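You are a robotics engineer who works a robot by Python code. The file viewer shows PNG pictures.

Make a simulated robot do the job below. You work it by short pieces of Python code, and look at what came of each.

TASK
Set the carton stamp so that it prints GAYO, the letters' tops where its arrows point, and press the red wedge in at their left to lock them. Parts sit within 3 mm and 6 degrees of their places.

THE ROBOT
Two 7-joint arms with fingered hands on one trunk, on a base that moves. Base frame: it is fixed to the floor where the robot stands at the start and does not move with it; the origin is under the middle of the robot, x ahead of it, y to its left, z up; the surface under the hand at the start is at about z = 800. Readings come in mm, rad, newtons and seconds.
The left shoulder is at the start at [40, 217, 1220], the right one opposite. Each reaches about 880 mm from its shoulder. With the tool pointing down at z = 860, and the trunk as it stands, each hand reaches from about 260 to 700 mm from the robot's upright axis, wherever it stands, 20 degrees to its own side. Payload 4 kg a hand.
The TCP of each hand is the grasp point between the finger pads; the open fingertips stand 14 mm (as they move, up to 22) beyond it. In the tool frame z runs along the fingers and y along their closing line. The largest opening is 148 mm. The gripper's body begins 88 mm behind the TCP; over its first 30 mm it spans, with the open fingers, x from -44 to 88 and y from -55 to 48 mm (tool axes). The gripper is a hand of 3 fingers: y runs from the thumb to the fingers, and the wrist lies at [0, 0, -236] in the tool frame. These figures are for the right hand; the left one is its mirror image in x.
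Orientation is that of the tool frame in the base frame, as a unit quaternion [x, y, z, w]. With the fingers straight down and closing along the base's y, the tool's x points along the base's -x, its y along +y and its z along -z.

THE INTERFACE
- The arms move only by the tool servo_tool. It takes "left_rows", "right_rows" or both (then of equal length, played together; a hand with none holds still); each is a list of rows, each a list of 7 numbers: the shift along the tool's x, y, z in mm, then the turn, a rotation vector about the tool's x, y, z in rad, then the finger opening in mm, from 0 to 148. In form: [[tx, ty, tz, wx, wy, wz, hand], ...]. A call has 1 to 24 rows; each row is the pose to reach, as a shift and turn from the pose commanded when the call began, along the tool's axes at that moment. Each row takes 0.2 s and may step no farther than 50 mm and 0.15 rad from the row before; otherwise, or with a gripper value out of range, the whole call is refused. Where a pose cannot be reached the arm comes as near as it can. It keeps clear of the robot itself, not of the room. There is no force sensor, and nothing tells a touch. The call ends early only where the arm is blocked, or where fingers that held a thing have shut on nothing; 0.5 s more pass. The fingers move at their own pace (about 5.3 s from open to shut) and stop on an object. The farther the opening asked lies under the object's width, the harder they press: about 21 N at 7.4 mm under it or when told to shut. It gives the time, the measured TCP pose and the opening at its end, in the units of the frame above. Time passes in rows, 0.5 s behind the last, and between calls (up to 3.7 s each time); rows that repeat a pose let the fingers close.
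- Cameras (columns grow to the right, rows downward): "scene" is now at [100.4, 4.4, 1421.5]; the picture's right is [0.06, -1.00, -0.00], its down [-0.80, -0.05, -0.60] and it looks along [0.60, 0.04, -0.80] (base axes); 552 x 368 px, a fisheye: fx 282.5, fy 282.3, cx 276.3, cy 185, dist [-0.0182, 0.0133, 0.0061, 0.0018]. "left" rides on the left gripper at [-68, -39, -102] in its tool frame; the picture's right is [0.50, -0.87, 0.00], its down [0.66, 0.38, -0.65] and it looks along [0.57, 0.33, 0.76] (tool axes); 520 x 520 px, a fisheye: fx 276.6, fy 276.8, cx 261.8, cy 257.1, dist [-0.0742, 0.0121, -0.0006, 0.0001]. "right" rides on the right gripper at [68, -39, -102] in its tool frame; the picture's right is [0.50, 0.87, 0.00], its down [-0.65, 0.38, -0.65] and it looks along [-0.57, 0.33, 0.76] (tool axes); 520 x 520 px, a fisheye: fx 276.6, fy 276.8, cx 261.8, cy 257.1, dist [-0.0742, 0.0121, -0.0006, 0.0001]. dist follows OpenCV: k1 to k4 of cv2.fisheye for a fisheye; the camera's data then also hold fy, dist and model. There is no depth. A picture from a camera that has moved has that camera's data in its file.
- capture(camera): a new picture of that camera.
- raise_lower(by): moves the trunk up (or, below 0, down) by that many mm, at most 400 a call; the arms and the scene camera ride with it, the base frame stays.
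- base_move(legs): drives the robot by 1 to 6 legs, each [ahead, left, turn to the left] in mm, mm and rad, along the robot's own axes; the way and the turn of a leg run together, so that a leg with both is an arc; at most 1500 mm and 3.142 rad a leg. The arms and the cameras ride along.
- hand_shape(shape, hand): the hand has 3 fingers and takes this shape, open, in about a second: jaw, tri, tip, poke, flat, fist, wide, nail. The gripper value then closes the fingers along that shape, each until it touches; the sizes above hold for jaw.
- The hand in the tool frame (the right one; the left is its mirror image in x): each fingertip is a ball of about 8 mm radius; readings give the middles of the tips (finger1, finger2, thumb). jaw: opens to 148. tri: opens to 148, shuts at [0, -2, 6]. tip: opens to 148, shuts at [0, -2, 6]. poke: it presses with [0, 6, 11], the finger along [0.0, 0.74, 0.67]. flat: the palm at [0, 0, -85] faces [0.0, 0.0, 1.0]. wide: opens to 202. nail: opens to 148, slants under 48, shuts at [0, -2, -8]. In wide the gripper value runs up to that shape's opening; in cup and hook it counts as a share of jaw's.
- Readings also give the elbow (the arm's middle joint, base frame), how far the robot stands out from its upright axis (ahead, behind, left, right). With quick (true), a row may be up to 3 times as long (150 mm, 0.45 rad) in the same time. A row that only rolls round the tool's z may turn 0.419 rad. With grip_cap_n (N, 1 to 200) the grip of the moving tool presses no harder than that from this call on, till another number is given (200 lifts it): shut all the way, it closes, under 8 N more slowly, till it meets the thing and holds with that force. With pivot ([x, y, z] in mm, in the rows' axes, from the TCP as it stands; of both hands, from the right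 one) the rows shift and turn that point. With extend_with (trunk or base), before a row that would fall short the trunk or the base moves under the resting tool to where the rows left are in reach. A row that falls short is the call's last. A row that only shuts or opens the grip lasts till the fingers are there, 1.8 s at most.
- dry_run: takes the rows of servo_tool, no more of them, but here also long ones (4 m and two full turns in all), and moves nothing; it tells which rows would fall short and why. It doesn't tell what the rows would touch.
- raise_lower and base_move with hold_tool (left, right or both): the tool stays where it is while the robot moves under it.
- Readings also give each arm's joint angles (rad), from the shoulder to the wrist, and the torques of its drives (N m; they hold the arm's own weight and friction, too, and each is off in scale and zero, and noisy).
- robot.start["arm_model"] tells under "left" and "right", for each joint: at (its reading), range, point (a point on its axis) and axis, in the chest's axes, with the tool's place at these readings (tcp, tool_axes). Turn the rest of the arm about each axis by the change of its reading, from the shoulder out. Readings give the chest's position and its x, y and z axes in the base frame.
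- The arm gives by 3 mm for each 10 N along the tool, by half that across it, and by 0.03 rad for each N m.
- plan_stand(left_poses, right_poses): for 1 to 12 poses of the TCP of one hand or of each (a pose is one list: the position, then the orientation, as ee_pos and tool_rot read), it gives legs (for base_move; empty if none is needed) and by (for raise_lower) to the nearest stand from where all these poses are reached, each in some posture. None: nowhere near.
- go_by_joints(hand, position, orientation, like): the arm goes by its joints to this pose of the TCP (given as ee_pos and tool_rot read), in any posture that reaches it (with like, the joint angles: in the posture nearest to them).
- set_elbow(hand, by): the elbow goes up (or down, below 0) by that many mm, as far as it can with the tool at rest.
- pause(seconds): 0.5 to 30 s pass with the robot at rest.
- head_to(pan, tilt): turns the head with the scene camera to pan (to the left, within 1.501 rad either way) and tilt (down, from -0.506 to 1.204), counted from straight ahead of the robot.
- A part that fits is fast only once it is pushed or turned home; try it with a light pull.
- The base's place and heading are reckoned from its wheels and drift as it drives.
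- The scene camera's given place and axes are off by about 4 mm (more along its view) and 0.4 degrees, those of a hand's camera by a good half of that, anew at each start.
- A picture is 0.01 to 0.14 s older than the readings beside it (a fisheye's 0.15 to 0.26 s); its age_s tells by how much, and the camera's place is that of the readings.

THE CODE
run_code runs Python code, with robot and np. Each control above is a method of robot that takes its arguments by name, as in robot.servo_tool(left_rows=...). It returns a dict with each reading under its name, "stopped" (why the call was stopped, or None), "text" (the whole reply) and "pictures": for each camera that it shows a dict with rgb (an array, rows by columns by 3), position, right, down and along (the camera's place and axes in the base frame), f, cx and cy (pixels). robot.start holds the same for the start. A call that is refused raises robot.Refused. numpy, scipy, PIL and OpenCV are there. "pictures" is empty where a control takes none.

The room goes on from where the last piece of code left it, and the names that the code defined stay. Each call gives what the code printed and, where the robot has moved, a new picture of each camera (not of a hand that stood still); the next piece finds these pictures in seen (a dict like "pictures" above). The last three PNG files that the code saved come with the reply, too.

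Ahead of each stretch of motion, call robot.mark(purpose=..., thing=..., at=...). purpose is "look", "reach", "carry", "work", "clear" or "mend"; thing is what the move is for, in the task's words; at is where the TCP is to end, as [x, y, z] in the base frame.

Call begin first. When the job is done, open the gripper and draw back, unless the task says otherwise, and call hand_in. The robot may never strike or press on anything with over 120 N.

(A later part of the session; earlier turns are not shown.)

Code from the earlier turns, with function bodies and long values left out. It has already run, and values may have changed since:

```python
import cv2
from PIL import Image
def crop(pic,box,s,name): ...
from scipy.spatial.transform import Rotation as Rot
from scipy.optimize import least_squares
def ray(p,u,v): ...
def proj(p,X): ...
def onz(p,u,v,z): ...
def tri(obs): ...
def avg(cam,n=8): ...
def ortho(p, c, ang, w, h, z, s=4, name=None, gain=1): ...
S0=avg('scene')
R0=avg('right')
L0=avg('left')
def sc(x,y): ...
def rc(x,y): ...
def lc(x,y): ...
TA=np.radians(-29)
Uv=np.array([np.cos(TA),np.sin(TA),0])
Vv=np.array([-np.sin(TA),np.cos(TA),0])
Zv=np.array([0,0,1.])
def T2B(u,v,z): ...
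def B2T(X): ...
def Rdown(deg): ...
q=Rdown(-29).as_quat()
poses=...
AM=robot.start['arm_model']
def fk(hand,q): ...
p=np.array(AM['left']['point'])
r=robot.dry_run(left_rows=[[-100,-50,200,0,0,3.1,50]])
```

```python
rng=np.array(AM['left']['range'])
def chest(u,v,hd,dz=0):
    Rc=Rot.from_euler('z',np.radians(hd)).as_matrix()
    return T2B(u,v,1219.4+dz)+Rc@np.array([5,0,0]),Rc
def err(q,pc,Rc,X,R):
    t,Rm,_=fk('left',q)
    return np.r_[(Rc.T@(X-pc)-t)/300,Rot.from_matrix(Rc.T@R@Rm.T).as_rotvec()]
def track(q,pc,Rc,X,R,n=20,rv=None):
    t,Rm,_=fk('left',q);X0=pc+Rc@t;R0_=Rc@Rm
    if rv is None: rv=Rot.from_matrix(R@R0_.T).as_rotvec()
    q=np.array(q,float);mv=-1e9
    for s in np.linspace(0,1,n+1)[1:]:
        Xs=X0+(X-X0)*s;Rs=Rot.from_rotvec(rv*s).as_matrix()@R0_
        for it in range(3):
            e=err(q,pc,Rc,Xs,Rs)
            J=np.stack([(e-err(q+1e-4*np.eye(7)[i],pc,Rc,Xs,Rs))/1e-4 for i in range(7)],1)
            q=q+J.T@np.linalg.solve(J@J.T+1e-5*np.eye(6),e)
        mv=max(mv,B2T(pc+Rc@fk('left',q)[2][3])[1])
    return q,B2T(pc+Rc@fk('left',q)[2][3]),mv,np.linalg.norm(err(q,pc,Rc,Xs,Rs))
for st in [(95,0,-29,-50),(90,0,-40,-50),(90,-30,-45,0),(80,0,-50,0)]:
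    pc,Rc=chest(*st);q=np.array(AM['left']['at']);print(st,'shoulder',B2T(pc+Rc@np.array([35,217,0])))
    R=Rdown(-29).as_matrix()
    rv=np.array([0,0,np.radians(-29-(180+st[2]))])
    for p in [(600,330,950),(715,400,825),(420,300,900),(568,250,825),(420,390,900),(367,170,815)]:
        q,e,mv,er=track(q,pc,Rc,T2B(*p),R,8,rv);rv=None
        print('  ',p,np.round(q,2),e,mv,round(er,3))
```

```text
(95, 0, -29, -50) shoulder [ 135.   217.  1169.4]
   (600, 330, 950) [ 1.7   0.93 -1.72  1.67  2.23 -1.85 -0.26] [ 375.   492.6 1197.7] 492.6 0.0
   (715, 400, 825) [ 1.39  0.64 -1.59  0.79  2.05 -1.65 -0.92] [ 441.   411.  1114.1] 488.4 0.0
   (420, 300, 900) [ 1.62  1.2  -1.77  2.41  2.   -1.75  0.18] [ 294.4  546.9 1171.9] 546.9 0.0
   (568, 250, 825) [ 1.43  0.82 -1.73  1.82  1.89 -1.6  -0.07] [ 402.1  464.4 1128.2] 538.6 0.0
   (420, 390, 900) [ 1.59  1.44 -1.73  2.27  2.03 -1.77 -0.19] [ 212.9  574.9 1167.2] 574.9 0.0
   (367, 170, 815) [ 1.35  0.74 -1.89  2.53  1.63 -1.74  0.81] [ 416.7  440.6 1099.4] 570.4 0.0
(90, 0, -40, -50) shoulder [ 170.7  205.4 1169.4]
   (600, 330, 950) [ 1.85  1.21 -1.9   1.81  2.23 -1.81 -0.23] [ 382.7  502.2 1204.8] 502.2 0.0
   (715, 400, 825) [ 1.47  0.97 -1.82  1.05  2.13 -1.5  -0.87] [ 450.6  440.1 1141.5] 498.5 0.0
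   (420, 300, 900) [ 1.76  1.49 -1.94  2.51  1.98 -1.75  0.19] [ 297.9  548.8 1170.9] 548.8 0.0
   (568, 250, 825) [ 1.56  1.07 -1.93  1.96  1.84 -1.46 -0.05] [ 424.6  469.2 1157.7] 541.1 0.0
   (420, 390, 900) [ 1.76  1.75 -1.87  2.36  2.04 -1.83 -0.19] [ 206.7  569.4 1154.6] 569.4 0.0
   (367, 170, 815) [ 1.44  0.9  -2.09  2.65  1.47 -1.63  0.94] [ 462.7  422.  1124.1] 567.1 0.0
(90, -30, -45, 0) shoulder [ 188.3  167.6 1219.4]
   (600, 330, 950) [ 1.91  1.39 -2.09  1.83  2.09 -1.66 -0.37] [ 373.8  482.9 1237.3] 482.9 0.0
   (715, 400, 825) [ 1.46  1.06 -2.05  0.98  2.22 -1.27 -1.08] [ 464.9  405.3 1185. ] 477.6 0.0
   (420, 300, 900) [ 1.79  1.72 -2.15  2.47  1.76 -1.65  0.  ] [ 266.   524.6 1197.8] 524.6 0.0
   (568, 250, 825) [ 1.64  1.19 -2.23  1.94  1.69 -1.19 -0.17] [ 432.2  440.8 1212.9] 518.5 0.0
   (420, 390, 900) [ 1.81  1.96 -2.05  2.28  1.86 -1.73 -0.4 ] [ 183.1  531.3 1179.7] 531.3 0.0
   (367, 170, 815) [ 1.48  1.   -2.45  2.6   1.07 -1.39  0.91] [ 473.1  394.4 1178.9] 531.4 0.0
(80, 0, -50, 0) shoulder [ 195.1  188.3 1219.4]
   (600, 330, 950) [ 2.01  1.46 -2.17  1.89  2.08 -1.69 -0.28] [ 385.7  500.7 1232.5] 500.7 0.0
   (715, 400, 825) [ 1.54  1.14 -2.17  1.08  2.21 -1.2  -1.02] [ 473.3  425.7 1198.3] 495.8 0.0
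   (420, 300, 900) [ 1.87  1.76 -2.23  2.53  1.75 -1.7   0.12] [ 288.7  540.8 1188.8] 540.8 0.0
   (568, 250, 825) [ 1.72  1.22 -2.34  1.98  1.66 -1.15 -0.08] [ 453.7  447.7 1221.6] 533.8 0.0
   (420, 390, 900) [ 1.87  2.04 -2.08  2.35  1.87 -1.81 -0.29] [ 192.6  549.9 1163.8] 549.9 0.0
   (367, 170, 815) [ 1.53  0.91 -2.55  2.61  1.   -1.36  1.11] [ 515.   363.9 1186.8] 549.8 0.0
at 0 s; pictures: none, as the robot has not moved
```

```python
def swivel(q):
    p=fk('left',q)[2];S,E,W=p[1],p[3],p[5];n=(W-S)/np.linalg.norm(W-S)
    up=Zv-n*(n@Zv);up/=np.linalg.norm(up);lf=np.cross(up,n)
    return np.degrees(np.arctan2((E-S)@lf,(E-S)@up))
def iksw(q0,pc,Rc,X,R,sw):
    f=lambda q:np.r_[err(q,pc,Rc,X,R),np.radians((swivel(q)-sw+180)%360-180)]
    s=least_squares(f,q0,method='lm',max_nfev=200);return s.x,np.linalg.norm(s.fun)
print('now',swivel(AM['left']['at']))
def family(st,ps):
    pc,Rc=chest(*st);print(st,'shoulder',B2T(pc+Rc@np.array([35,217,0])))
    R=Rdown(-29).as_matrix()
    for p in ps:
        out={}
        for seq in ([90,70,50,35,20,0],[90,110,125,140,155,170]):
            q=np.array([1.6,1,-1.7,1.8,2,-1.7,-0.2])
            for sw in seq:
                q,e=iksw(q,pc,Rc,T2B(*p),R,sw)
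                m=np.minimum(q-rng[:,0],rng[:,1]-q)
                el=B2T(pc+Rc@fk('left',q)[2][3])
                out[sw]=('%d:(%d,%d,%d) m%.2f/j%d'%(sw,*el,m.min(),m.argmin()+1)) if e<1e-3 and m.min()>0 else '%d:x'%sw
        print('  ',p,' '.join(out[k] for k in sorted(out)))
KP=[(715,400,825),(715,400,920),(420,300,900),(420,390,900),(420,390,950),(568,250,825),(367,170,815)]
family((95,0,-29,0),KP)
family((95,-80,-29,0),KP)
family((95,-80,-45,0),KP)
```

```text
now 46.726538404453706
(95, 0, -29, 0) shoulder [ 135.   217.  1219.4]
   (715, 400, 825) 0:x 20:x 35:(468,366,1187) m0.02/j3 50:(460,378,1174) m0.30/j3 70:(451,389,1153) m0.62/j4 90:(444,391,1129) m0.62/j4 110:(439,385,1104) m0.62/j4 125:(438,375,1088) m0.62/j4 140:(438,362,1074) m0.62/j4 155:(440,345,1064) m0.62/j4 170:(445,328,1059) m0.62/j4
   (715, 400, 920) 0:x 20:x 35:x 50:(451,399,1249) m0.21/j3 70:(443,415,1218) m0.57/j5 90:(437,420,1183) m0.79/j5 110:(436,413,1148) m0.82/j4 125:(437,400,1124) m0.69/j6 140:(440,382,1104) m0.54/j6 155:(446,360,1090) m0.41/j6 170:(453,336,1082) m0.33/j6
   (420, 300, 900) 0:x 20:x 35:x 50:x 70:(314,535,1242) m0.14/j4 90:(285,544,1152) m0.14/j4 110:(265,521,1063) m0.14/j4 125:x 140:x 155:x 170:x
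   (420, 390, 900) 0:x 20:x 35:x 50:x 70:(235,568,1245) m0.12/j3 90:(207,570,1157) m0.27/j4 110:(197,545,1070) m0.27/j4 125:x 140:x 155:x 170:x
   (420, 390, 950) 0:x 20:x 35:x 50:x 70:x 90:(210,574,1194) m0.24/j4 110:(210,555,1103) m0.24/j4 125:x 140:x 155:x 170:x
   (568, 250, 825) 0:x 20:x 35:x 50:(444,410,1253) m0.13/j3 70:(418,447,1190) m0.55/j3 90:(391,458,1119) m0.76/j4 110:(366,443,1048) m0.76/j4 125:(351,415,1000) m0.51/j6 140:(339,375,960) m0.14/j6 155:x 170:x
   (367, 170, 815) 0:x 20:x 35:x 50:(470,364,1222) m0.06/j3 70:(433,420,1155) m0.08/j4 90:(382,447,1079) m0.08/j4 110:(325,442,1002) m0.08/j4 125:(282,416,950) m0.08/j4 140:x 155:x 170:x
(95, -80, -29, 0) shoulder [ 135.   137.  1219.4]
   (715, 400, 825) 0:x 20:x 35:x 50:x 70:x 90:x 110:x 125:x 140:x 155:x 170:x
   (715, 400, 920) 0:x 20:x 35:x 50:(453,317,1211) m0.18/j5 70:(449,324,1198) m0.43/j4 90:(447,325,1183) m0.43/j4 110:(446,322,1168) m0.43/j4 125:(448,317,1158) m0.43/j4 140:(450,310,1150) m0.43/j4 155:(453,301,1144) m0.43/j4 170:(458,291,1141) m0.43/j4
   (420, 300, 900) 0:x 20:x 35:x 50:x 70:(242,486,1245) m0.16/j3 90:(215,488,1157) m0.26/j4 110:(203,463,1069) m0.26/j4 125:x 140:x 155:x 170:x
   (420, 390, 900) 0:x 20:(311,408,1392) m0.24/j2 35:(267,447,1362) m0.42/j2 50:(228,476,1319) m0.45/j4 70:(187,498,1246) m0.45/j4 90:(163,497,1162) m0.45/j4 110:(159,473,1078) m0.45/j4 125:(170,442,1021) m0.08/j6 140:x 155:x 170:x
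   (420, 390, 950) 0:x 20:(290,391,1433) m0.16/j2 35:(249,433,1403) m0.35/j2 50:(214,466,1358) m0.42/j4 70:(180,495,1282) m0.42/j4 90:(163,501,1196) m0.42/j4 110:(168,484,1110) m0.42/j4 125:x 140:x 155:x 170:x
   (568, 250, 825) 0:x 20:x 35:x 50:(408,378,1250) m0.10/j3 70:(378,409,1189) m0.57/j3 90:(351,415,1120) m0.82/j4 110:(330,396,1051) m0.82/j4 125:(320,367,1004) m0.53/j6 140:(317,327,965) m0.20/j6 155:x 170:x
   (367, 170, 815) 0:x 20:x 35:x 50:(402,388,1221) m0.02/j3 70:(347,428,1154) m0.07/j4 90:(290,437,1078) m0.07/j4 110:(237,412,1002) m0.07/j4 125:(205,374,950) m0.07/j4 140:x 155:x 170:x
(95, -80, -45, 0) shoulder [ 193.3  117.6 1219.4]
   (715, 400, 825) 0:x 20:x 35:x 50:(471,353,1189) m0.31/j3 70:(456,365,1161) m0.70/j5 90:(446,366,1128) m0.79/j4 110:(441,357,1096) m0.79/j4 125:(441,343,1073) m0.79/j4 140:(445,326,1055) m0.79/j4 155:(452,305,1042) m0.71/j6 170:(462,282,1034) m0.65/j6
   (715, 400, 920) 0:x 20:x 35:x 50:x 70:(444,384,1224) m0.54/j3 90:(437,388,1182) m0.79/j5 110:(436,379,1141) m0.82/j6 125:(441,365,1113) m0.63/j6 140:(449,345,1089) m0.44/j6 155:(460,320,1072) m0.28/j6 170:(473,293,1063) m0.16/j6
   (420, 300, 900) 0:(435,312,1414) m0.12/j4 20:(373,382,1398) m0.12/j4 35:(326,425,1366) m0.12/j4 50:(282,458,1320) m0.12/j4 70:(235,480,1241) m0.12/j4 90:(204,477,1152) m0.12/j4 110:(194,447,1062) m0.12/j4 125:x 140:x 155:x 170:x
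   (420, 390, 900) 0:x 20:(322,411,1396) m0.35/j4 35:(271,444,1366) m0.35/j4 50:(226,467,1321) m0.35/j4 70:(180,482,1246) m0.35/j4 90:(155,476,1160) m0.35/j4 110:(154,450,1073) m0.35/j4 125:x 140:x 155:x 170:x
   (420, 390, 950) 0:x 20:(303,389,1439) m0.28/j2 35:(255,425,1408) m0.32/j4 50:(213,454,1362) m0.32/j4 70:(173,477,1284) m0.32/j4 90:(156,480,1195) m0.32/j4 110:(162,464,1106) m0.32/j4 125:x 140:x 155:x 170:x
   (568, 250, 825) 0:x 20:x 35:x 50:x 70:(392,423,1191) m0.61/j4 90:(359,427,1116) m0.61/j4 110:(335,403,1040) m0.61/j4 125:(325,369,990) m0.44/j6 140:x 155:x 170:x
   (367, 170, 815) 0:x 20:x 35:x 50:x 70:x 90:x 110:x 125:x 140:x 155:x 170:x
at 0 s; pictures: none, as the robot has not moved
```

```python
def support(p,uv):
    d=ray(p,*uv)[:2];d/=np.linalg.norm(d);n=np.array([d[1],-d[0]]);s=n@p['position'][:2]
    if s<0:n=-n;s=-s
    return round(np.degrees(np.arctan2(n[1],n[0]))),round(s)
print([support(L0,uv) for uv in [(310,135),(330,180),(350,228),(370,272),(388,312)]])
print([support(L0,uv) for uv in [(400,118),(440,145),(480,172),(510,190)]])
print([support(R0,uv) for uv in [(310,65),(375,110),(410,135),(450,160),(490,195),(518,218)]])
print([support(R0,uv) for uv in [(305,45),(320,22),(333,2)]])
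for uv in [(551,155),(530,152),(493,246)]: print('card',[B2T(onz(S0,*uv,z)) for z in (800,1000,1100,1180)])
print('shelf leg',B2T(onz(L0,293,220,0)),'leg right',B2T(onz(L0,486,122,0)))
def rowsto(hand,X,R,g):
    s=robot.start;R0_=Rot.from_quat(s[hand+'_tool_rot'])
    return [list(R0_.inv().apply(X-np.array(s[hand+'_ee_pos'])))+list((R0_.inv()*R).as_rotvec())+[g]]
# reach test, as if the robot stood at the new stand
st=(110,-60,61);Rz=Rot.from_euler('z',np.radians(st[2]))
for p in [(715,405,825),(715,405,930),(420,300,900),(420,390,900),(568,250,825),(367,175,815)]:
    X=Rz.inv().apply(T2B(*p)-T2B(st[0],st[1],0))
    print(p,robot.dry_run(right_rows=rowsto('right',X,Rz.inv()*Rdown(-29),45))['text'].split('\n')[0:2])
```

```text
[(94, 140), (91, 163), (91, 171), (91, 166), (92, 159)]
[(-45, 211), (-46, 202), (-45, 207), (-43, 220)]
[(35, 98), (13, 217), (11, 226), (12, 221), (12, 222), (13, 218)]
[(-117, 66), (-105, 137), (-99, 168)]
card [array([1331.8, -699.8,  800. ]), array([ 930.8, -457.7, 1000. ]), array([ 730.3, -336.6, 1100. ]), array([ 569.9, -239.8, 1180. ])]
card [array([1242. , -548.5,  800. ]), array([ 869.9, -355.1, 1000. ]), array([ 683.8, -258.4, 1100. ]), array([ 535., -181., 1180.])]
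card [array([ 633.8, -354.3,  800. ]), array([ 457.4, -223.4, 1000. ]), array([ 369.2, -158. , 1100. ]), array([ 298.7, -105.6, 1180. ])]
shelf leg [-521.3  218.4   -0. ] leg right [ 272.3 -990.     0. ]
(715, 405, 825) ['every row is in reach', 'right fingertips at the last pose, as now bent (base frame): [[423.0, -677.0, 820.0], [423.0, -535.0, 820.0], [546.0, -606.0, 820.0]]']
(715, 405, 930) ['every row is in reach', 'right fingertips at the last pose, as now bent (base frame): [[423.0, -677.0, 925.0], [423.0, -535.0, 925.0], [546.0, -606.0, 925.0]]']
(420, 300, 900) ['every row is in reach', 'right fingertips at the last pose, as now bent (base frame): [[318.0, -382.0, 895.0], [318.0, -240.0, 895.0], [441.0, -311.0, 895.0]]']
(420, 390, 900) ['every row is in reach', 'right fingertips at the last pose, as now bent (base frame): [[408.0, -382.0, 895.0], [408.0, -240.0, 895.0], [531.0, -311.0, 895.0]]']
(568, 250, 825) ['every row is in reach', 'right fingertips at the last pose, as now bent (base frame): [[268.0, -530.0, 820.0], [268.0, -388.0, 820.0], [391.0, -459.0, 820.0]]']
(367, 175, 815) ['right hand would fall short: row 1 (row 1: joint 4 at its end (1 is at the shoulder); short by 220.0 mm and 1.065 rad; the last pose is in reach with the trunk moved by 50.0 mm; with extend_with the robot looks for a place from which the rows are in reach)', 'right fingertips at the last pose, as now bent (base frame): [[193.0, -329.0, 810.0], [193.0, -187.0, 810.0], [316.0, -258.0, 810.0]]']
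at 0 s; pictures: scene
```

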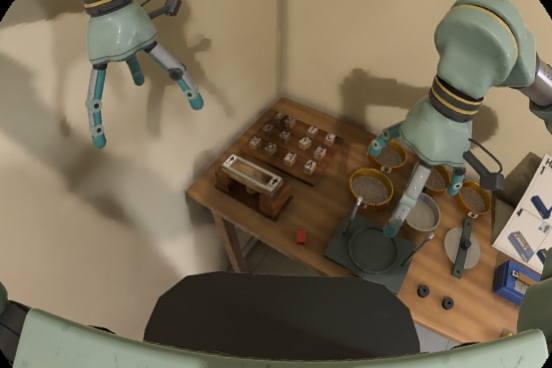

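```python
def leg(dB,h0,turn):
    a=np.radians(h0+turn/2);t=np.radians(turn);k=np.sinc(t/2/np.pi)
    b=Rot.from_euler('z',-a).apply(dB)/k
    return [float(b[0]),float(b[1]),float(t)]
legs=[leg(T2B(35,-65,0),0,10),leg(T2B(78,5,0),10,51)]
print(legs)
end=T2B(113,-60,0)+Rot.from_euler('z',np.radians(61)).apply([340,-175,1107])
robot.mark(purpose='reach',thing='letter G',at=[float(x) for x in end])
last=robot.base_move(legs=legs)
print(last['text'])
```

```text
[[-7.340537036920409, -73.55251403445202, 0.17453292519943295], [39.380026383419064, -70.55537515923578, 0.8901179185171081]]
time_s: 3.5
left_ee_pos: [90.5, 343.9, 1195.6]
left_tool_rot: [-0.496, 0.869, 0.0, 0.0]
left_finger_gap: 147.6
left_shape: jaw
left_fingertips: [[-71.1, 40.4, 6.0], [70.2, 40.5, 5.5], [0.8, -82.2, 6.7]]
left_joint angles: [2.721, 0.546, -2.492, 1.962, 2.836, -1.457, 2.791]
left_joint torques: [13.08, -3.21, 4.13, -5.41, -0.01, -0.15, -0.04]
left_elbow: [-166.2, 256.1, 1503.3]
right_ee_pos: [393.8, 95.8, 1106.0]
right_tool_rot: [-0.496, 0.868, 0.0, -0.001]
right_finger_gap: 148.1
right_shape: jaw
right_fingertips: [[70.8, 40.9, 5.9], [-71.4, 41.1, 6.1], [0.1, -82.1, 6.2]]
right_joint angles: [1.682, 0.744, -1.21, 2.316, -2.054, 2.309, 2.36]
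right_joint torques: [9.16, 0.12, 5.46, 0.53, 0.12, -0.11, -0.24]
right_elbow: [617.1, -52.8, 1264.4]
trunk travel left (down, up): [-391.0, 115.0]
robot x, y, heading: [68.5, -105.5, 1.036]
stands out: [495.0, 276.0, 468.0, 516.0]
chest position: [72.4, -103.6, 1218.7]
chest axes: [[0.5083, 0.8612, -0.004], [-0.8612, 0.5083, 0.0], [0.002, 0.0034, 1.0]]
head pan, tilt: [0.061, 0.92]
at 3 s; pictures: scene, right, left
```

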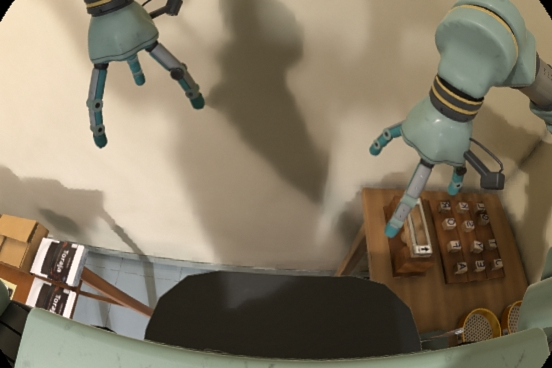

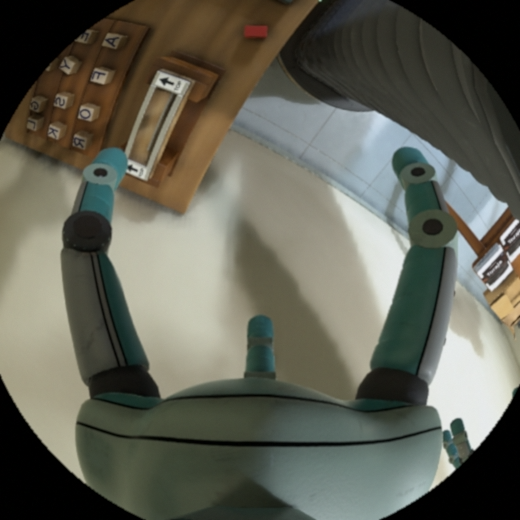

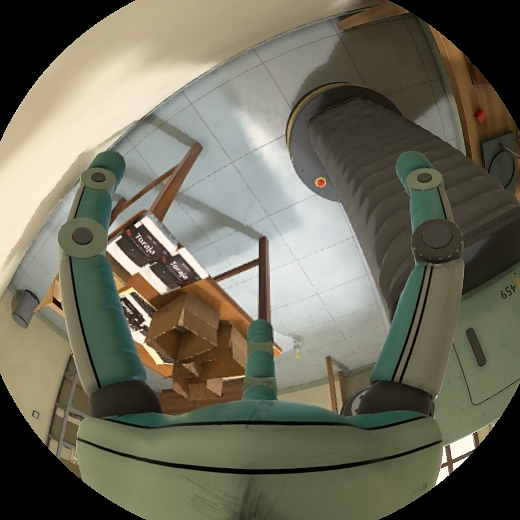

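```python
robot.mark(purpose='look',thing='carton stamp and letters',at=[float(x) for x in last['right_ee_pos']])
last=robot.head_to(pan=-0.72,tilt=0.92)
S1=avg('scene');R1=avg('right')
print({a:b for a,b in S1.items() if a!='rgb'})
ortho(S1,(680,0),-29,380,340,830,3,'a.png',1.7)
ortho(R1,(680,0),-29,380,340,830,3,'b.png',1.7)
ortho(R1,(500,50),-29,340,200,888,4,'c.png',1.3)
```

```text
{'position': array([ 153.8,  -63.4, 1421.6]), 'right': array([ 0.3106, -0.9505,  0.0024]), 'down': array([-0.7576, -0.2491, -0.6034]), 'along': array([ 0.5741,  0.1856, -0.7974]), 'f': 282.5, 'cx': 276.3, 'cy': 185.0, 'fy': 282.3, 'dist': array([-0.0182,  0.0133,  0.0061,  0.0018]), 'model': 'fisheye', 'age_s': 0.192}
at 5 s; pictures: scene, a.png, b.png, c.png
```

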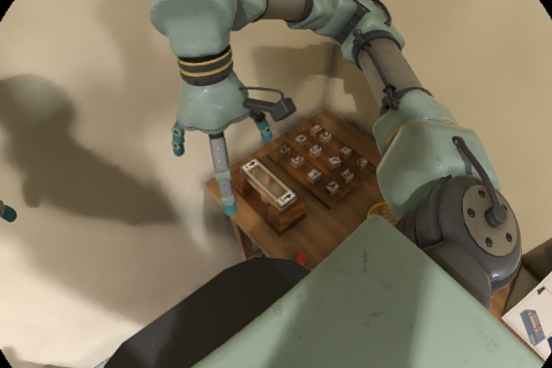

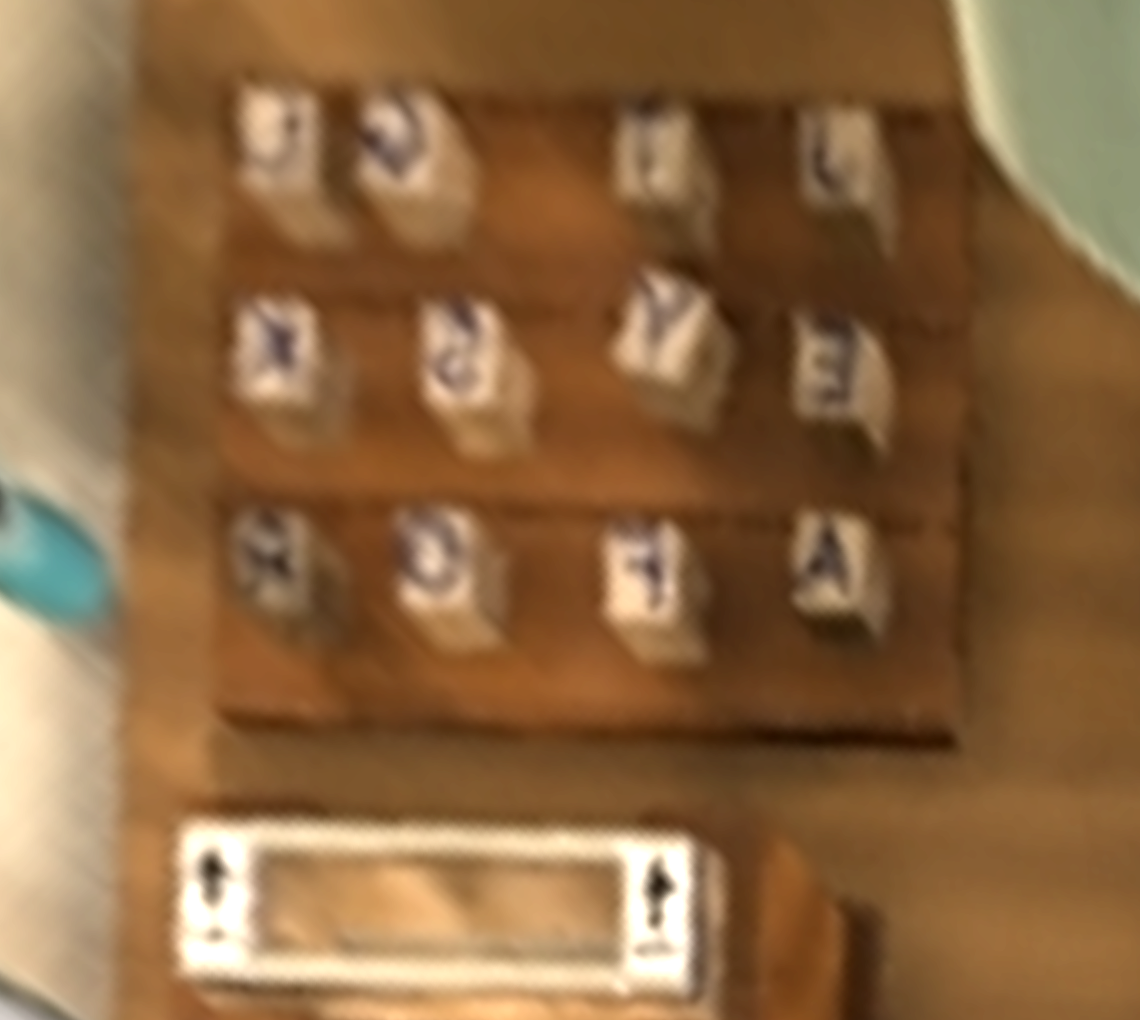

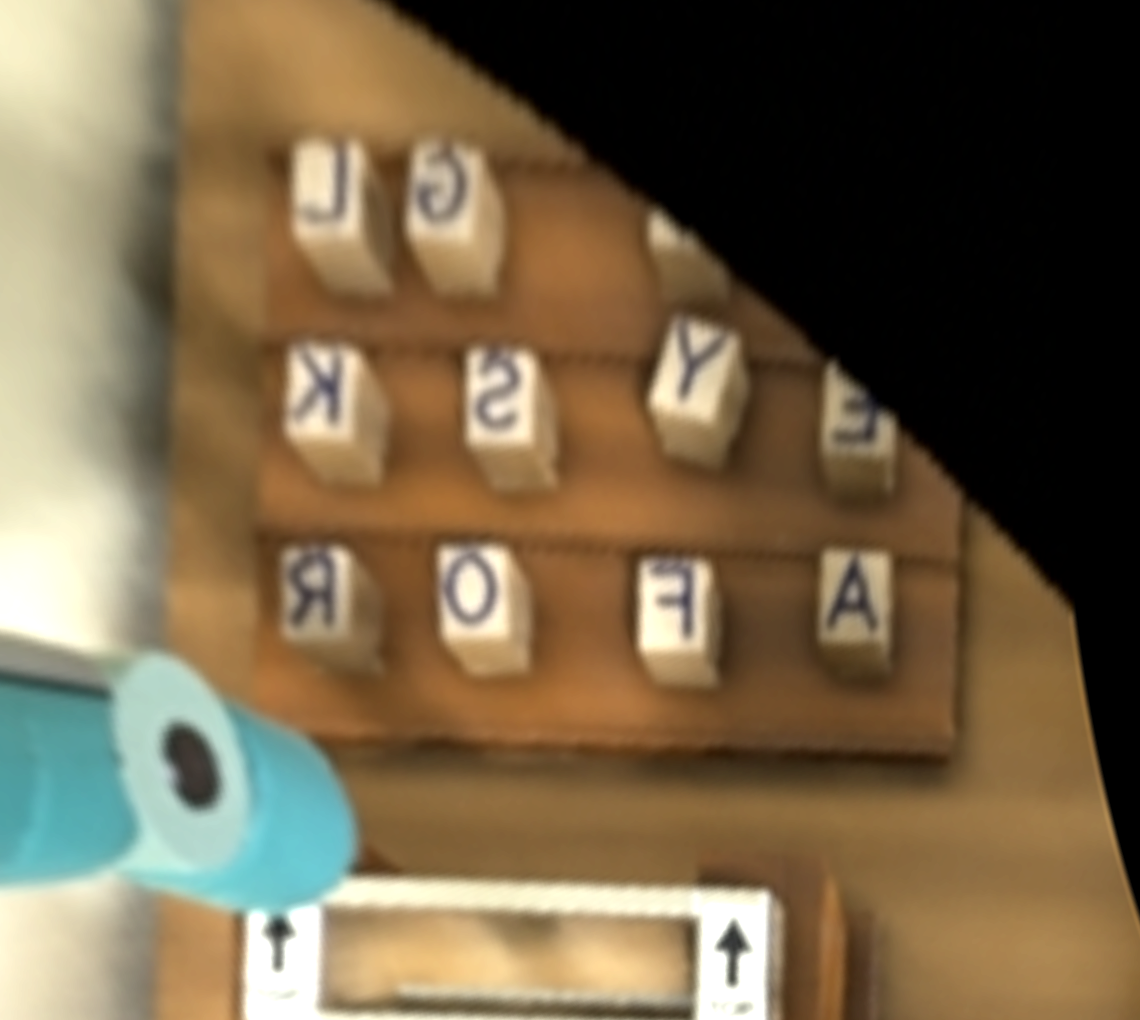

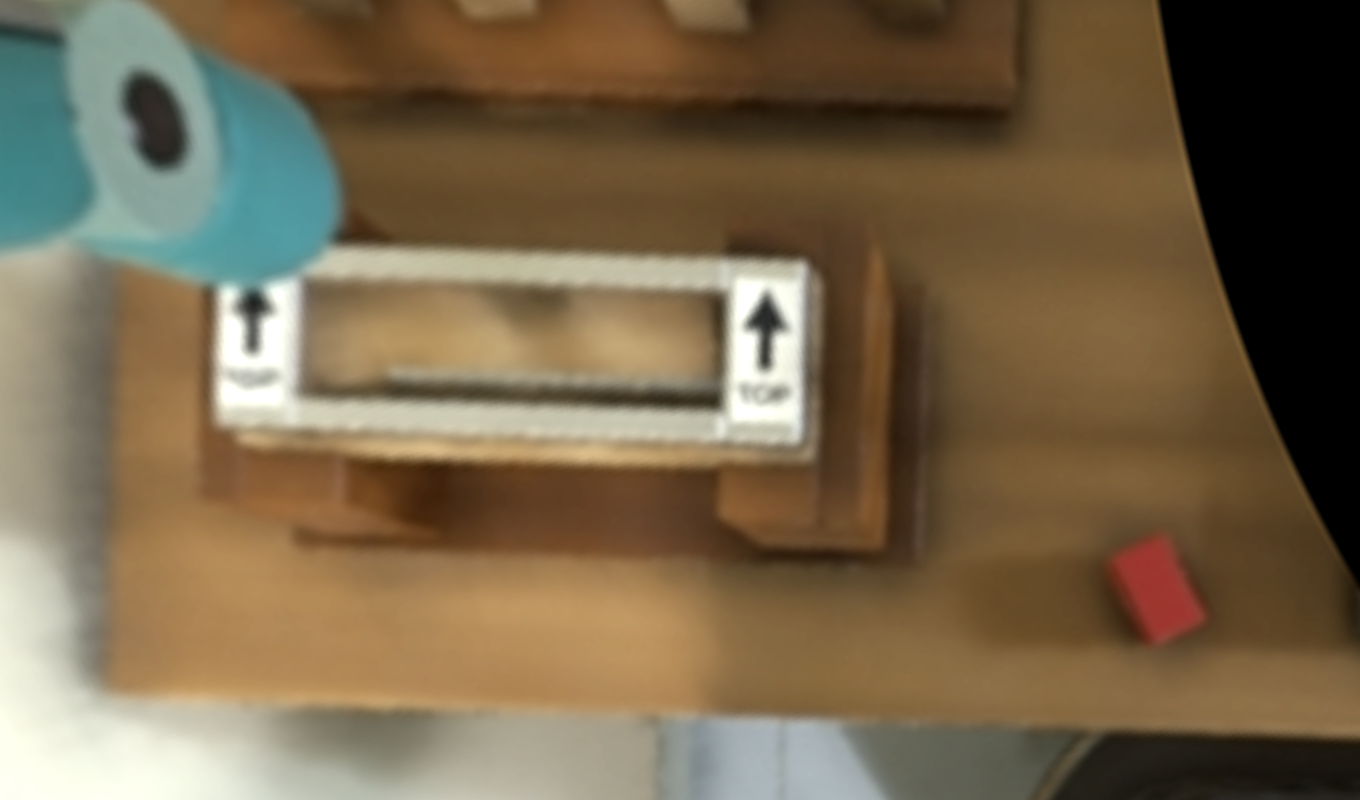

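```python
from scipy.spatial.transform import Slerp
from scipy.interpolate import PchipInterpolator
def pose(): return np.array(last['right_ee_pos'],float),Rot.from_quat(last['right_tool_rot'])
def Rtool(yaw=0,tilt=0):
    # tool x along table u (+yaw); tilt>0 leans the wrist to the right (-v) and lifts the thumb
    return Rdown(np.degrees(TA)+yaw)*Rot.from_euler('x',np.radians(tilt))
def status():
    X,R=pose();e=(Rtool().inv()*R).as_euler('ZYX',degrees=True)
    print('t',last['time_s'],'stopped',last['stopped'],'tcp',B2T(X),'yaw %.1f pitch %.1f tilt %.1f'%(-e[0],e[1],e[2]),'gap',last['right_finger_gap'],last['right_fingertips'])
    print('  q',last['right_joint angles'],'tau',last['right_joint torques'],'elbow',B2T(last['right_elbow']),'chest',last['chest position'])
def mkrows(wps,step=35,n=None,ease=True):
    X0,R0_=pose();g0=GCMD
    Xs=[X0]+[np.array(w[0],float) for w in wps];Rs=[R0_]+[w[1] for w in wps];gs=[g0]+[w[2] for w in wps]
    V=np.array([np.r_[R0_.inv().apply(x-X0),(R0_.inv()*r).as_rotvec(),g] for x,r,g in zip(Xs,Rs,gs)])
    d=np.maximum.reduce([np.linalg.norm(np.diff(V[:,:3],axis=0),axis=1)/step,np.linalg.norm(np.diff(V[:,3:6],axis=0),axis=1)/0.105,np.full(len(wps),.3)])
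    s=np.r_[0,np.cumsum(d)];f=PchipInterpolator(s,V)
    n=n or max(1,int(np.ceil(s[-1])))
    while True:
        t=np.linspace(0,1,n+1)
        if ease: t=0.5*t+0.5*(1-np.cos(np.pi*t))/2
        r=f(t*s[-1])
        if np.linalg.norm(np.diff(r[:,:3],axis=0),axis=1).max()<49 and np.linalg.norm(np.diff(r[:,3:6],axis=0),axis=1).max()<0.147: break
        n+=1
    return r[1:].tolist()
def go(wps,step=35,n=None,ease=True,**kw):
    global last,GCMD
    rows=mkrows(wps,step,n,ease)
    d=robot.dry_run(right_rows=rows)['text']
    if not d.startswith('every row'): print('NOT MOVED',d);return False
    last=robot.servo_tool(right_rows=rows,**kw);GCMD=rows[-1][6];status();return last['stopped'] is None
def mark(p,t,X): robot.mark(purpose=p,thing=t,at=[float(x) for x in X])
GCMD=148
V={}
def snap(name,n=6):
    p=avg('right',n);p['X'],p['R']=pose();p['tips']=np.array(last['right_fingertips']);V[name]=p;return p
R1['X'],R1['R']=pose();V['r1']=R1
print(Rtool(0,30).as_matrix().T@np.stack([Uv,Vv,Zv],1))
mark('reach','letter G',T2B(700,375,840))
go([(T2B(455,340,990),Rtool(-1.5,0),110)])
p=snap('r2');crop(p,(0,0,520,520),2,'a.png');ortho(p,(500,50),-29,340,200,888,4,'b.png',1.2)
```

```text
[[ 1.00000000e+00  1.00003588e-17  0.00000000e+00]
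 [-9.53248628e-17 -8.66025404e-01 -5.00000000e-01]
 [-2.73354054e-19  5.00000000e-01 -8.66025404e-01]]
t 9.3 stopped None tcp [456.2 338.3 992.7] yaw -1.5 pitch 0.3 tilt -0.1 gap 110.4 [[54.8, 32.1, 6.4], [-55.2, 32.0, 5.0], [-0.6, -63.0, 6.8]]
  q [1.655, 1.143, -1.644, 2.089, -2.15, 1.894, 0.335] tau [8.46, -1.46, 6.79, 2.98, 0.14, -0.03, -0.21] elbow [ 656.3  140.3 1232.8] chest [72.5, -105.1, 1220.1]
at 9 s; pictures: scene, right, a.png, b.png
```

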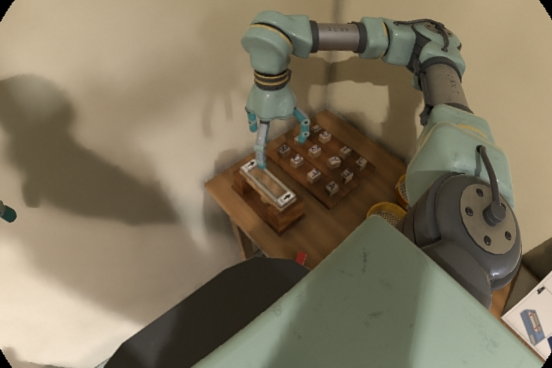

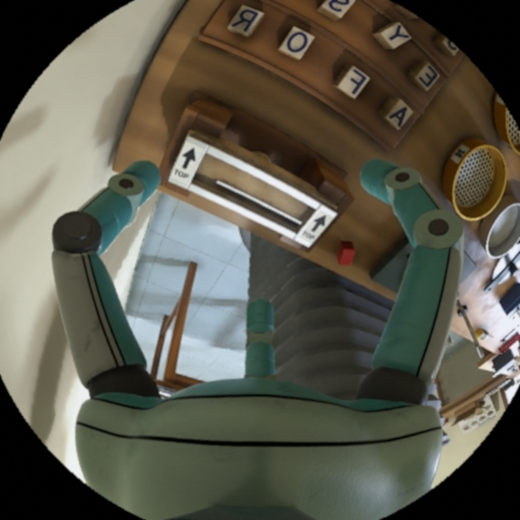

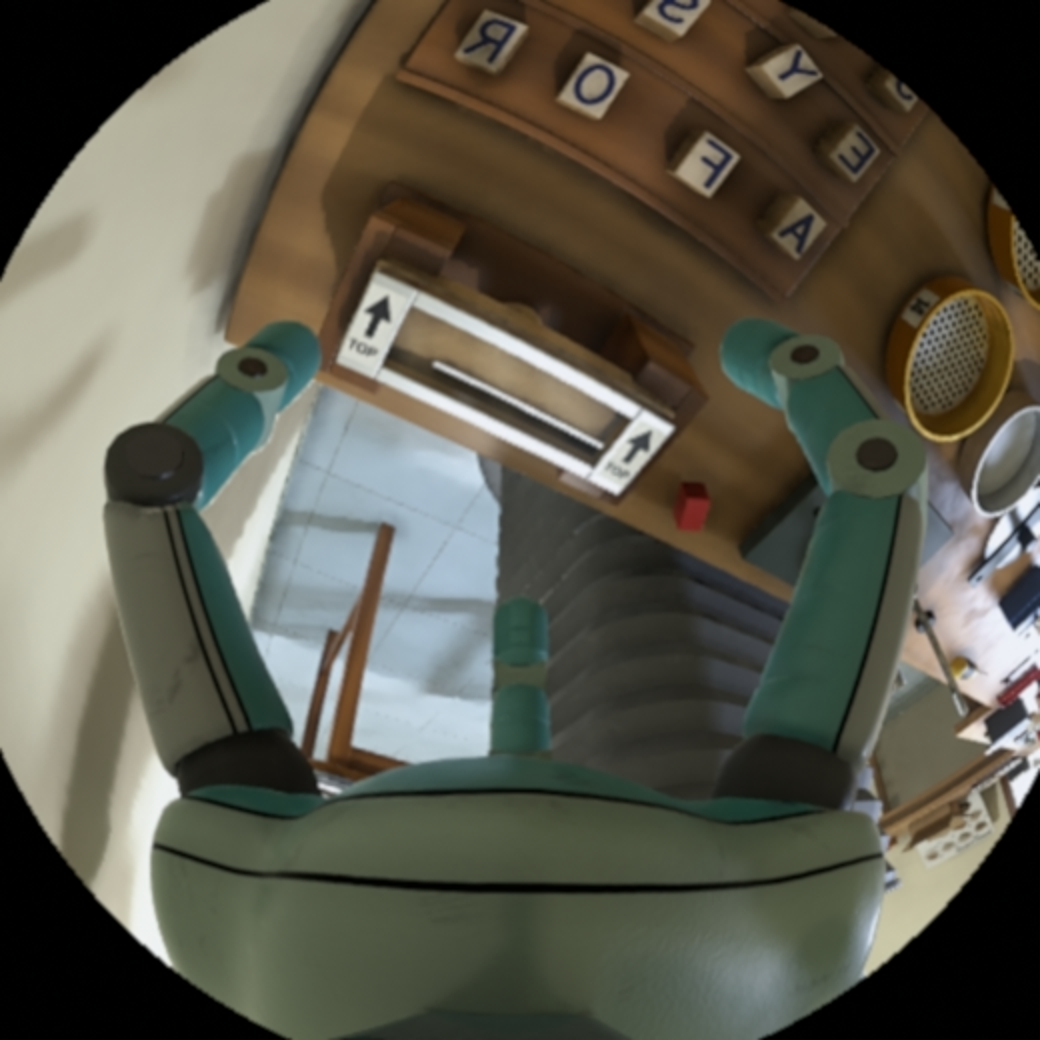

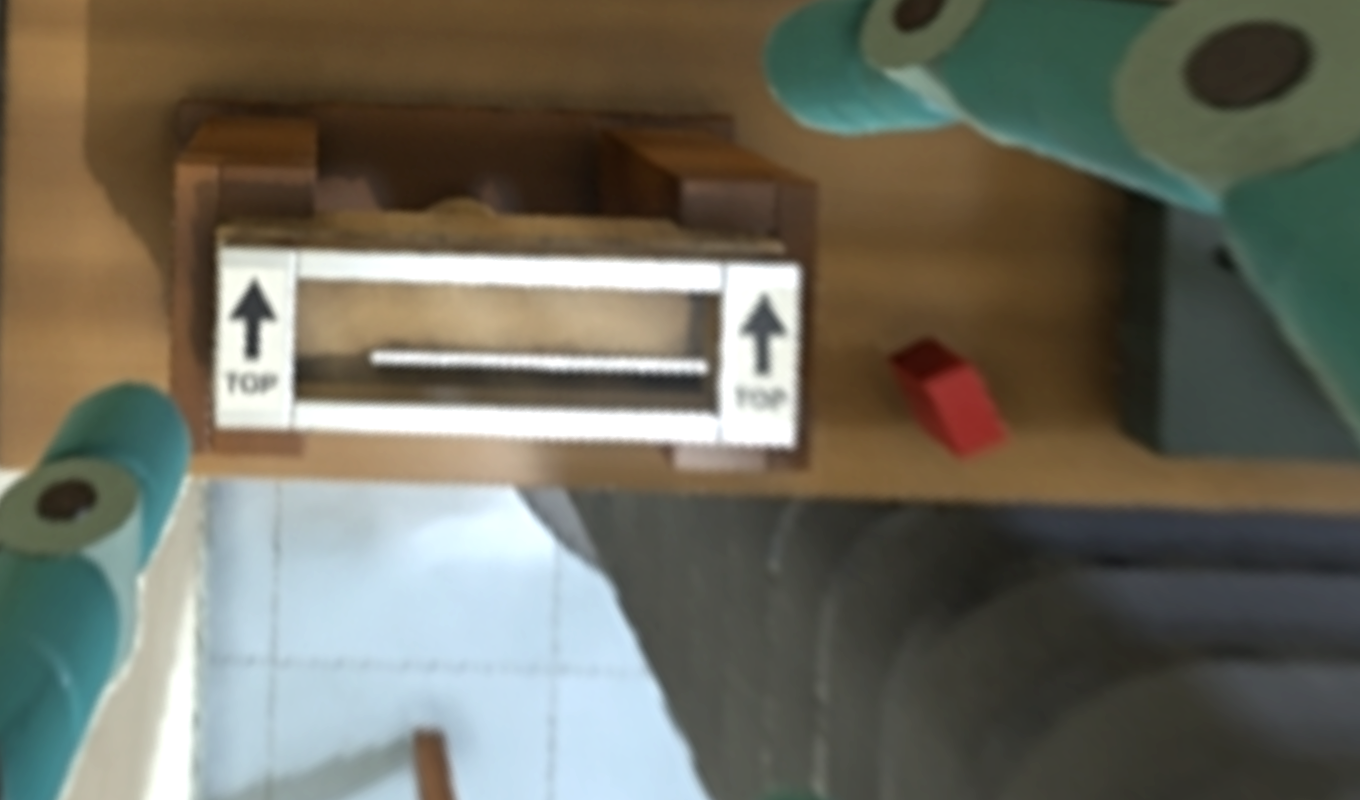

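```python
PP=np.array([0,12.5,6.])
def at(u,v,z,R,P=None): return T2B(u,v,z)-R.apply(PP if P is None else P)
Rg=Rtool(-2,30)
go([(at(698,368,895,Rg),Rg,56)])
p=snap('r3');crop(p,(0,0,520,520),2,'a.png');ortho(p,(680,0),-29,380,340,830,3,'b.png',1.3)
```

```text
t 11.5 stopped None tcp [697.2 377.  905.6] yaw -1.8 pitch -0.4 tilt 30.1 gap 54.8 [[30.7, 18.6, 5.1], [-30.4, 17.5, 5.1], [0.0, -33.5, 5.7]]
  q [1.302, 1.562, -1.658, 1.709, -1.957, 0.813, 0.021] tau [4.22, 5.55, 6.97, 3.2, -0.04, -0.58, -0.22] elbow [ 697.2   -8.  1207.2] chest [71.8, -105.6, 1220.0]
at 12 s; pictures: scene, right, a.png, b.png
```

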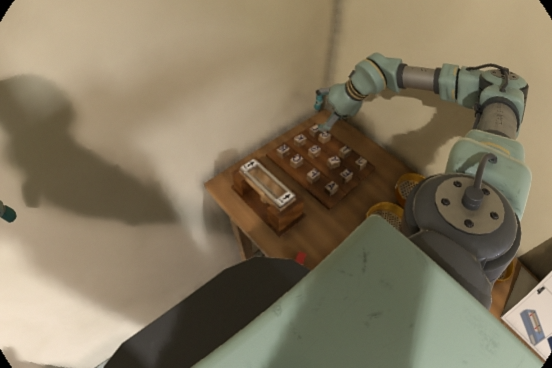

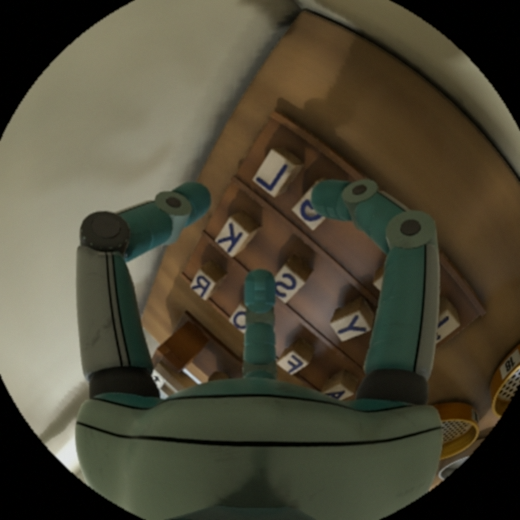

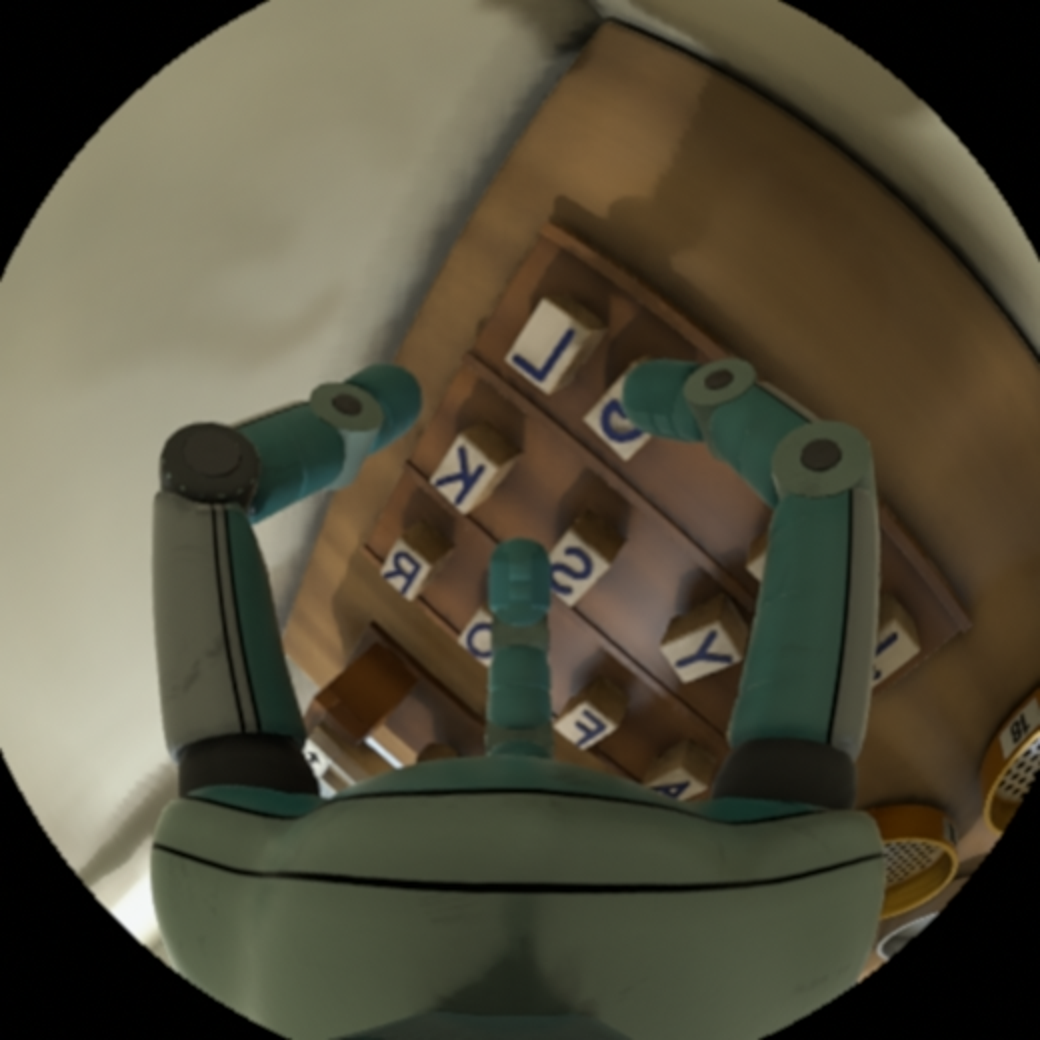

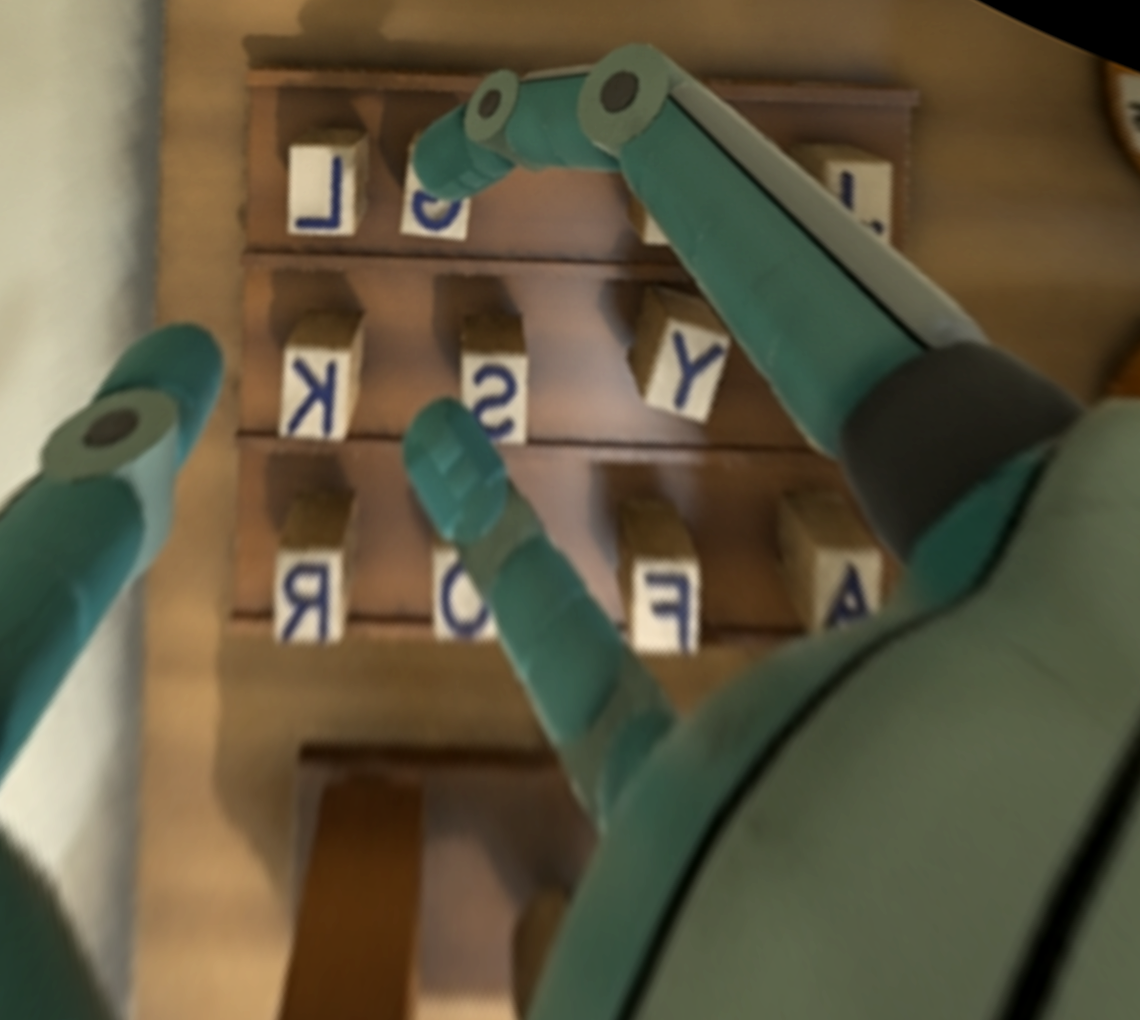

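```python
CAL=np.zeros(6)
def cal(p,c=None,dp=None):
    c=CAL if c is None else c
    M=np.stack([p['right'],p['down'],p['along']],1);M=Rot.from_matrix(M).as_matrix()
    q=dict(p);pos=p['position']+M@c[:3];M=M@Rot.from_rotvec(c[3:6]).as_matrix()
    if dp is not None: pos=pos+dp[:3];M=Rot.from_rotvec(dp[3:]).as_matrix()@M
    q['position']=pos;q['right'],q['down'],q['along']=M.T
    return q
def orthoT(p,u,v,z,w,h,s=8,name=None,gain=1,yaw=0,grid=0):
    im=ortho(p,T2B(u,v,0),-29+yaw,w,h,z,s,None,gain)
    if grid:
        im=im.copy()
        for gv in range(int(np.ceil((v-w/2)/grid))*grid,int(v+w/2),grid):
            x=int(round(w*s/2-(gv-v)*s));cv2.putText(im,str(gv),(x-12,12),0,.4,(0,255,255),1)
            for gu in range(int(np.ceil((u-h/2)/grid))*grid,int(u+h/2),grid):
                y=int(round(h*s/2-(gu-u)*s));cv2.drawMarker(im,(x,y),(0,255,255),0,5,1);cv2.putText(im,str(gu),(0,y+4),0,.4,(0,255,255),1)
    if name: Image.fromarray(im).save(name)
    return im
def o2T(x,y,c,w,h,s): 
    t=B2T([c[0],c[1],0]);return t[0]-(y-h*s/2)/s,t[1]-(x-w*s/2)/s
F0={'L':(322,188),'K':(314,392),'S':(494,397),'Y':(686,372),'R':(310,598),'F':(666,606),'O':(468,594),'A':(852,596),'E':(858,410)}
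FE={k:np.r_[o2T(*xy,(680,0),380,340,3),830] for k,xy in F0.items()}
FE['aL']=np.r_[o2T(254,335,(500,50),340,200,4),888];FE['aR']=np.r_[o2T(763,350,(500,50),340,200,4),888]
vis={'L':['r3','r1'],'K':['r3','r1'],'S':['r3','r1'],'Y':['r3','r2','r1'],'R':['r2','r3','r1'],'F':['r2','r3','r1'],'O':['r2','r1'],'A':['r2','r1'],'aL':['r2','r1'],'aR':['r2','r1']}
def match(pa,pb,f,w=20,h=26,m=9,s=6):
    a=orthoT(cal(pa),*f,w,h,s)[...,:2].mean(2).astype(np.float32);b=orthoT(cal(pb),*f,w+2*m,h+2*m,s)[...,:2].mean(2).astype(np.float32)
    a=cv2.GaussianBlur(a,(0,0),3);b=cv2.GaussianBlur(b,(0,0),3)
    r=cv2.matchTemplate(b,a,cv2.TM_CCOEFF_NORMED);_,mx,_,(x,y)=cv2.minMaxLoc(r)
    d=np.array([-(y-m*s)/s,-(x-m*s)/s,0])
    return proj(cal(pb),T2B(*(f+d))),mx,d
OBS=[]
for k,vs in vis.items():
    OBS.append((k,vs[0],proj(cal(V[vs[0]]),T2B(*FE[k]))))
    for v in vs[1:]:
        uv,mx,d=match(V[vs[0]],V[v],FE[k]);OBS.append((k,v,uv));print(k,v,round(mx,2),d.round(1))
def tipsdraw(p,name,box=(130,150,400,340),s=4):
    im=np.array(Image.fromarray(p['rgb']).crop(box).resize(((box[2]-box[0])*s,(box[3]-box[1])*s),Image.BICUBIC))
    im=np.clip(im*1.5,0,255).astype(np.uint8);c=cal(p)
    for t in p['tips']:
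        X=p['X']+p['R'].apply(t);d=X-c['position'];d/=np.linalg.norm(d);a=np.cross(d,Zv);a/=np.linalg.norm(a);b=np.cross(d,a)
        for th in np.linspace(0,6.28,40):
            uv=(proj(c,X+8*(a*np.cos(th)+b*np.sin(th)))-box[:2]+.5)*s-.5
            cv2.circle(im,tuple(int(round(x)) for x in uv),1,(255,0,0),-1)
    Image.fromarray(im).save(name)
V['r1']['tips']=np.array(robot.start['right_fingertips'])
tipsdraw(V['r3'],'a.png');tipsdraw(V['r2'],'b.png',(110,140,420,340));tipsdraw(V['r1'],'c.png',(80,130,440,360),3)
```

```text
L r1 0.83 [ 1.8 -1.5  0. ]
K r1 0.83 [ 2.2 -2.   0. ]
S r1 0.75 [ 2.5 -1.7  0. ]
Y r2 0.96 [-1.  -2.3  0. ]
Y r1 0.88 [ 1.8 -1.5  0. ]
R r3 0.85 [0.7 3.5 0. ]
R r1 0.82 [3.2 1.3 0. ]
F r3 0.95 [0.5 2.8 0. ]
F r1 0.93 [3.  0.7 0. ]
O r1 0.86 [2.8 1.2 0. ]
A r1 0.94 [2.5 0.8 0. ]
aL r1 0.91 [0.8 0.  0. ]
aR r1 0.92 [ 1.  -1.2  0. ]
at 12 s; pictures: a.png, b.png, c.png
```

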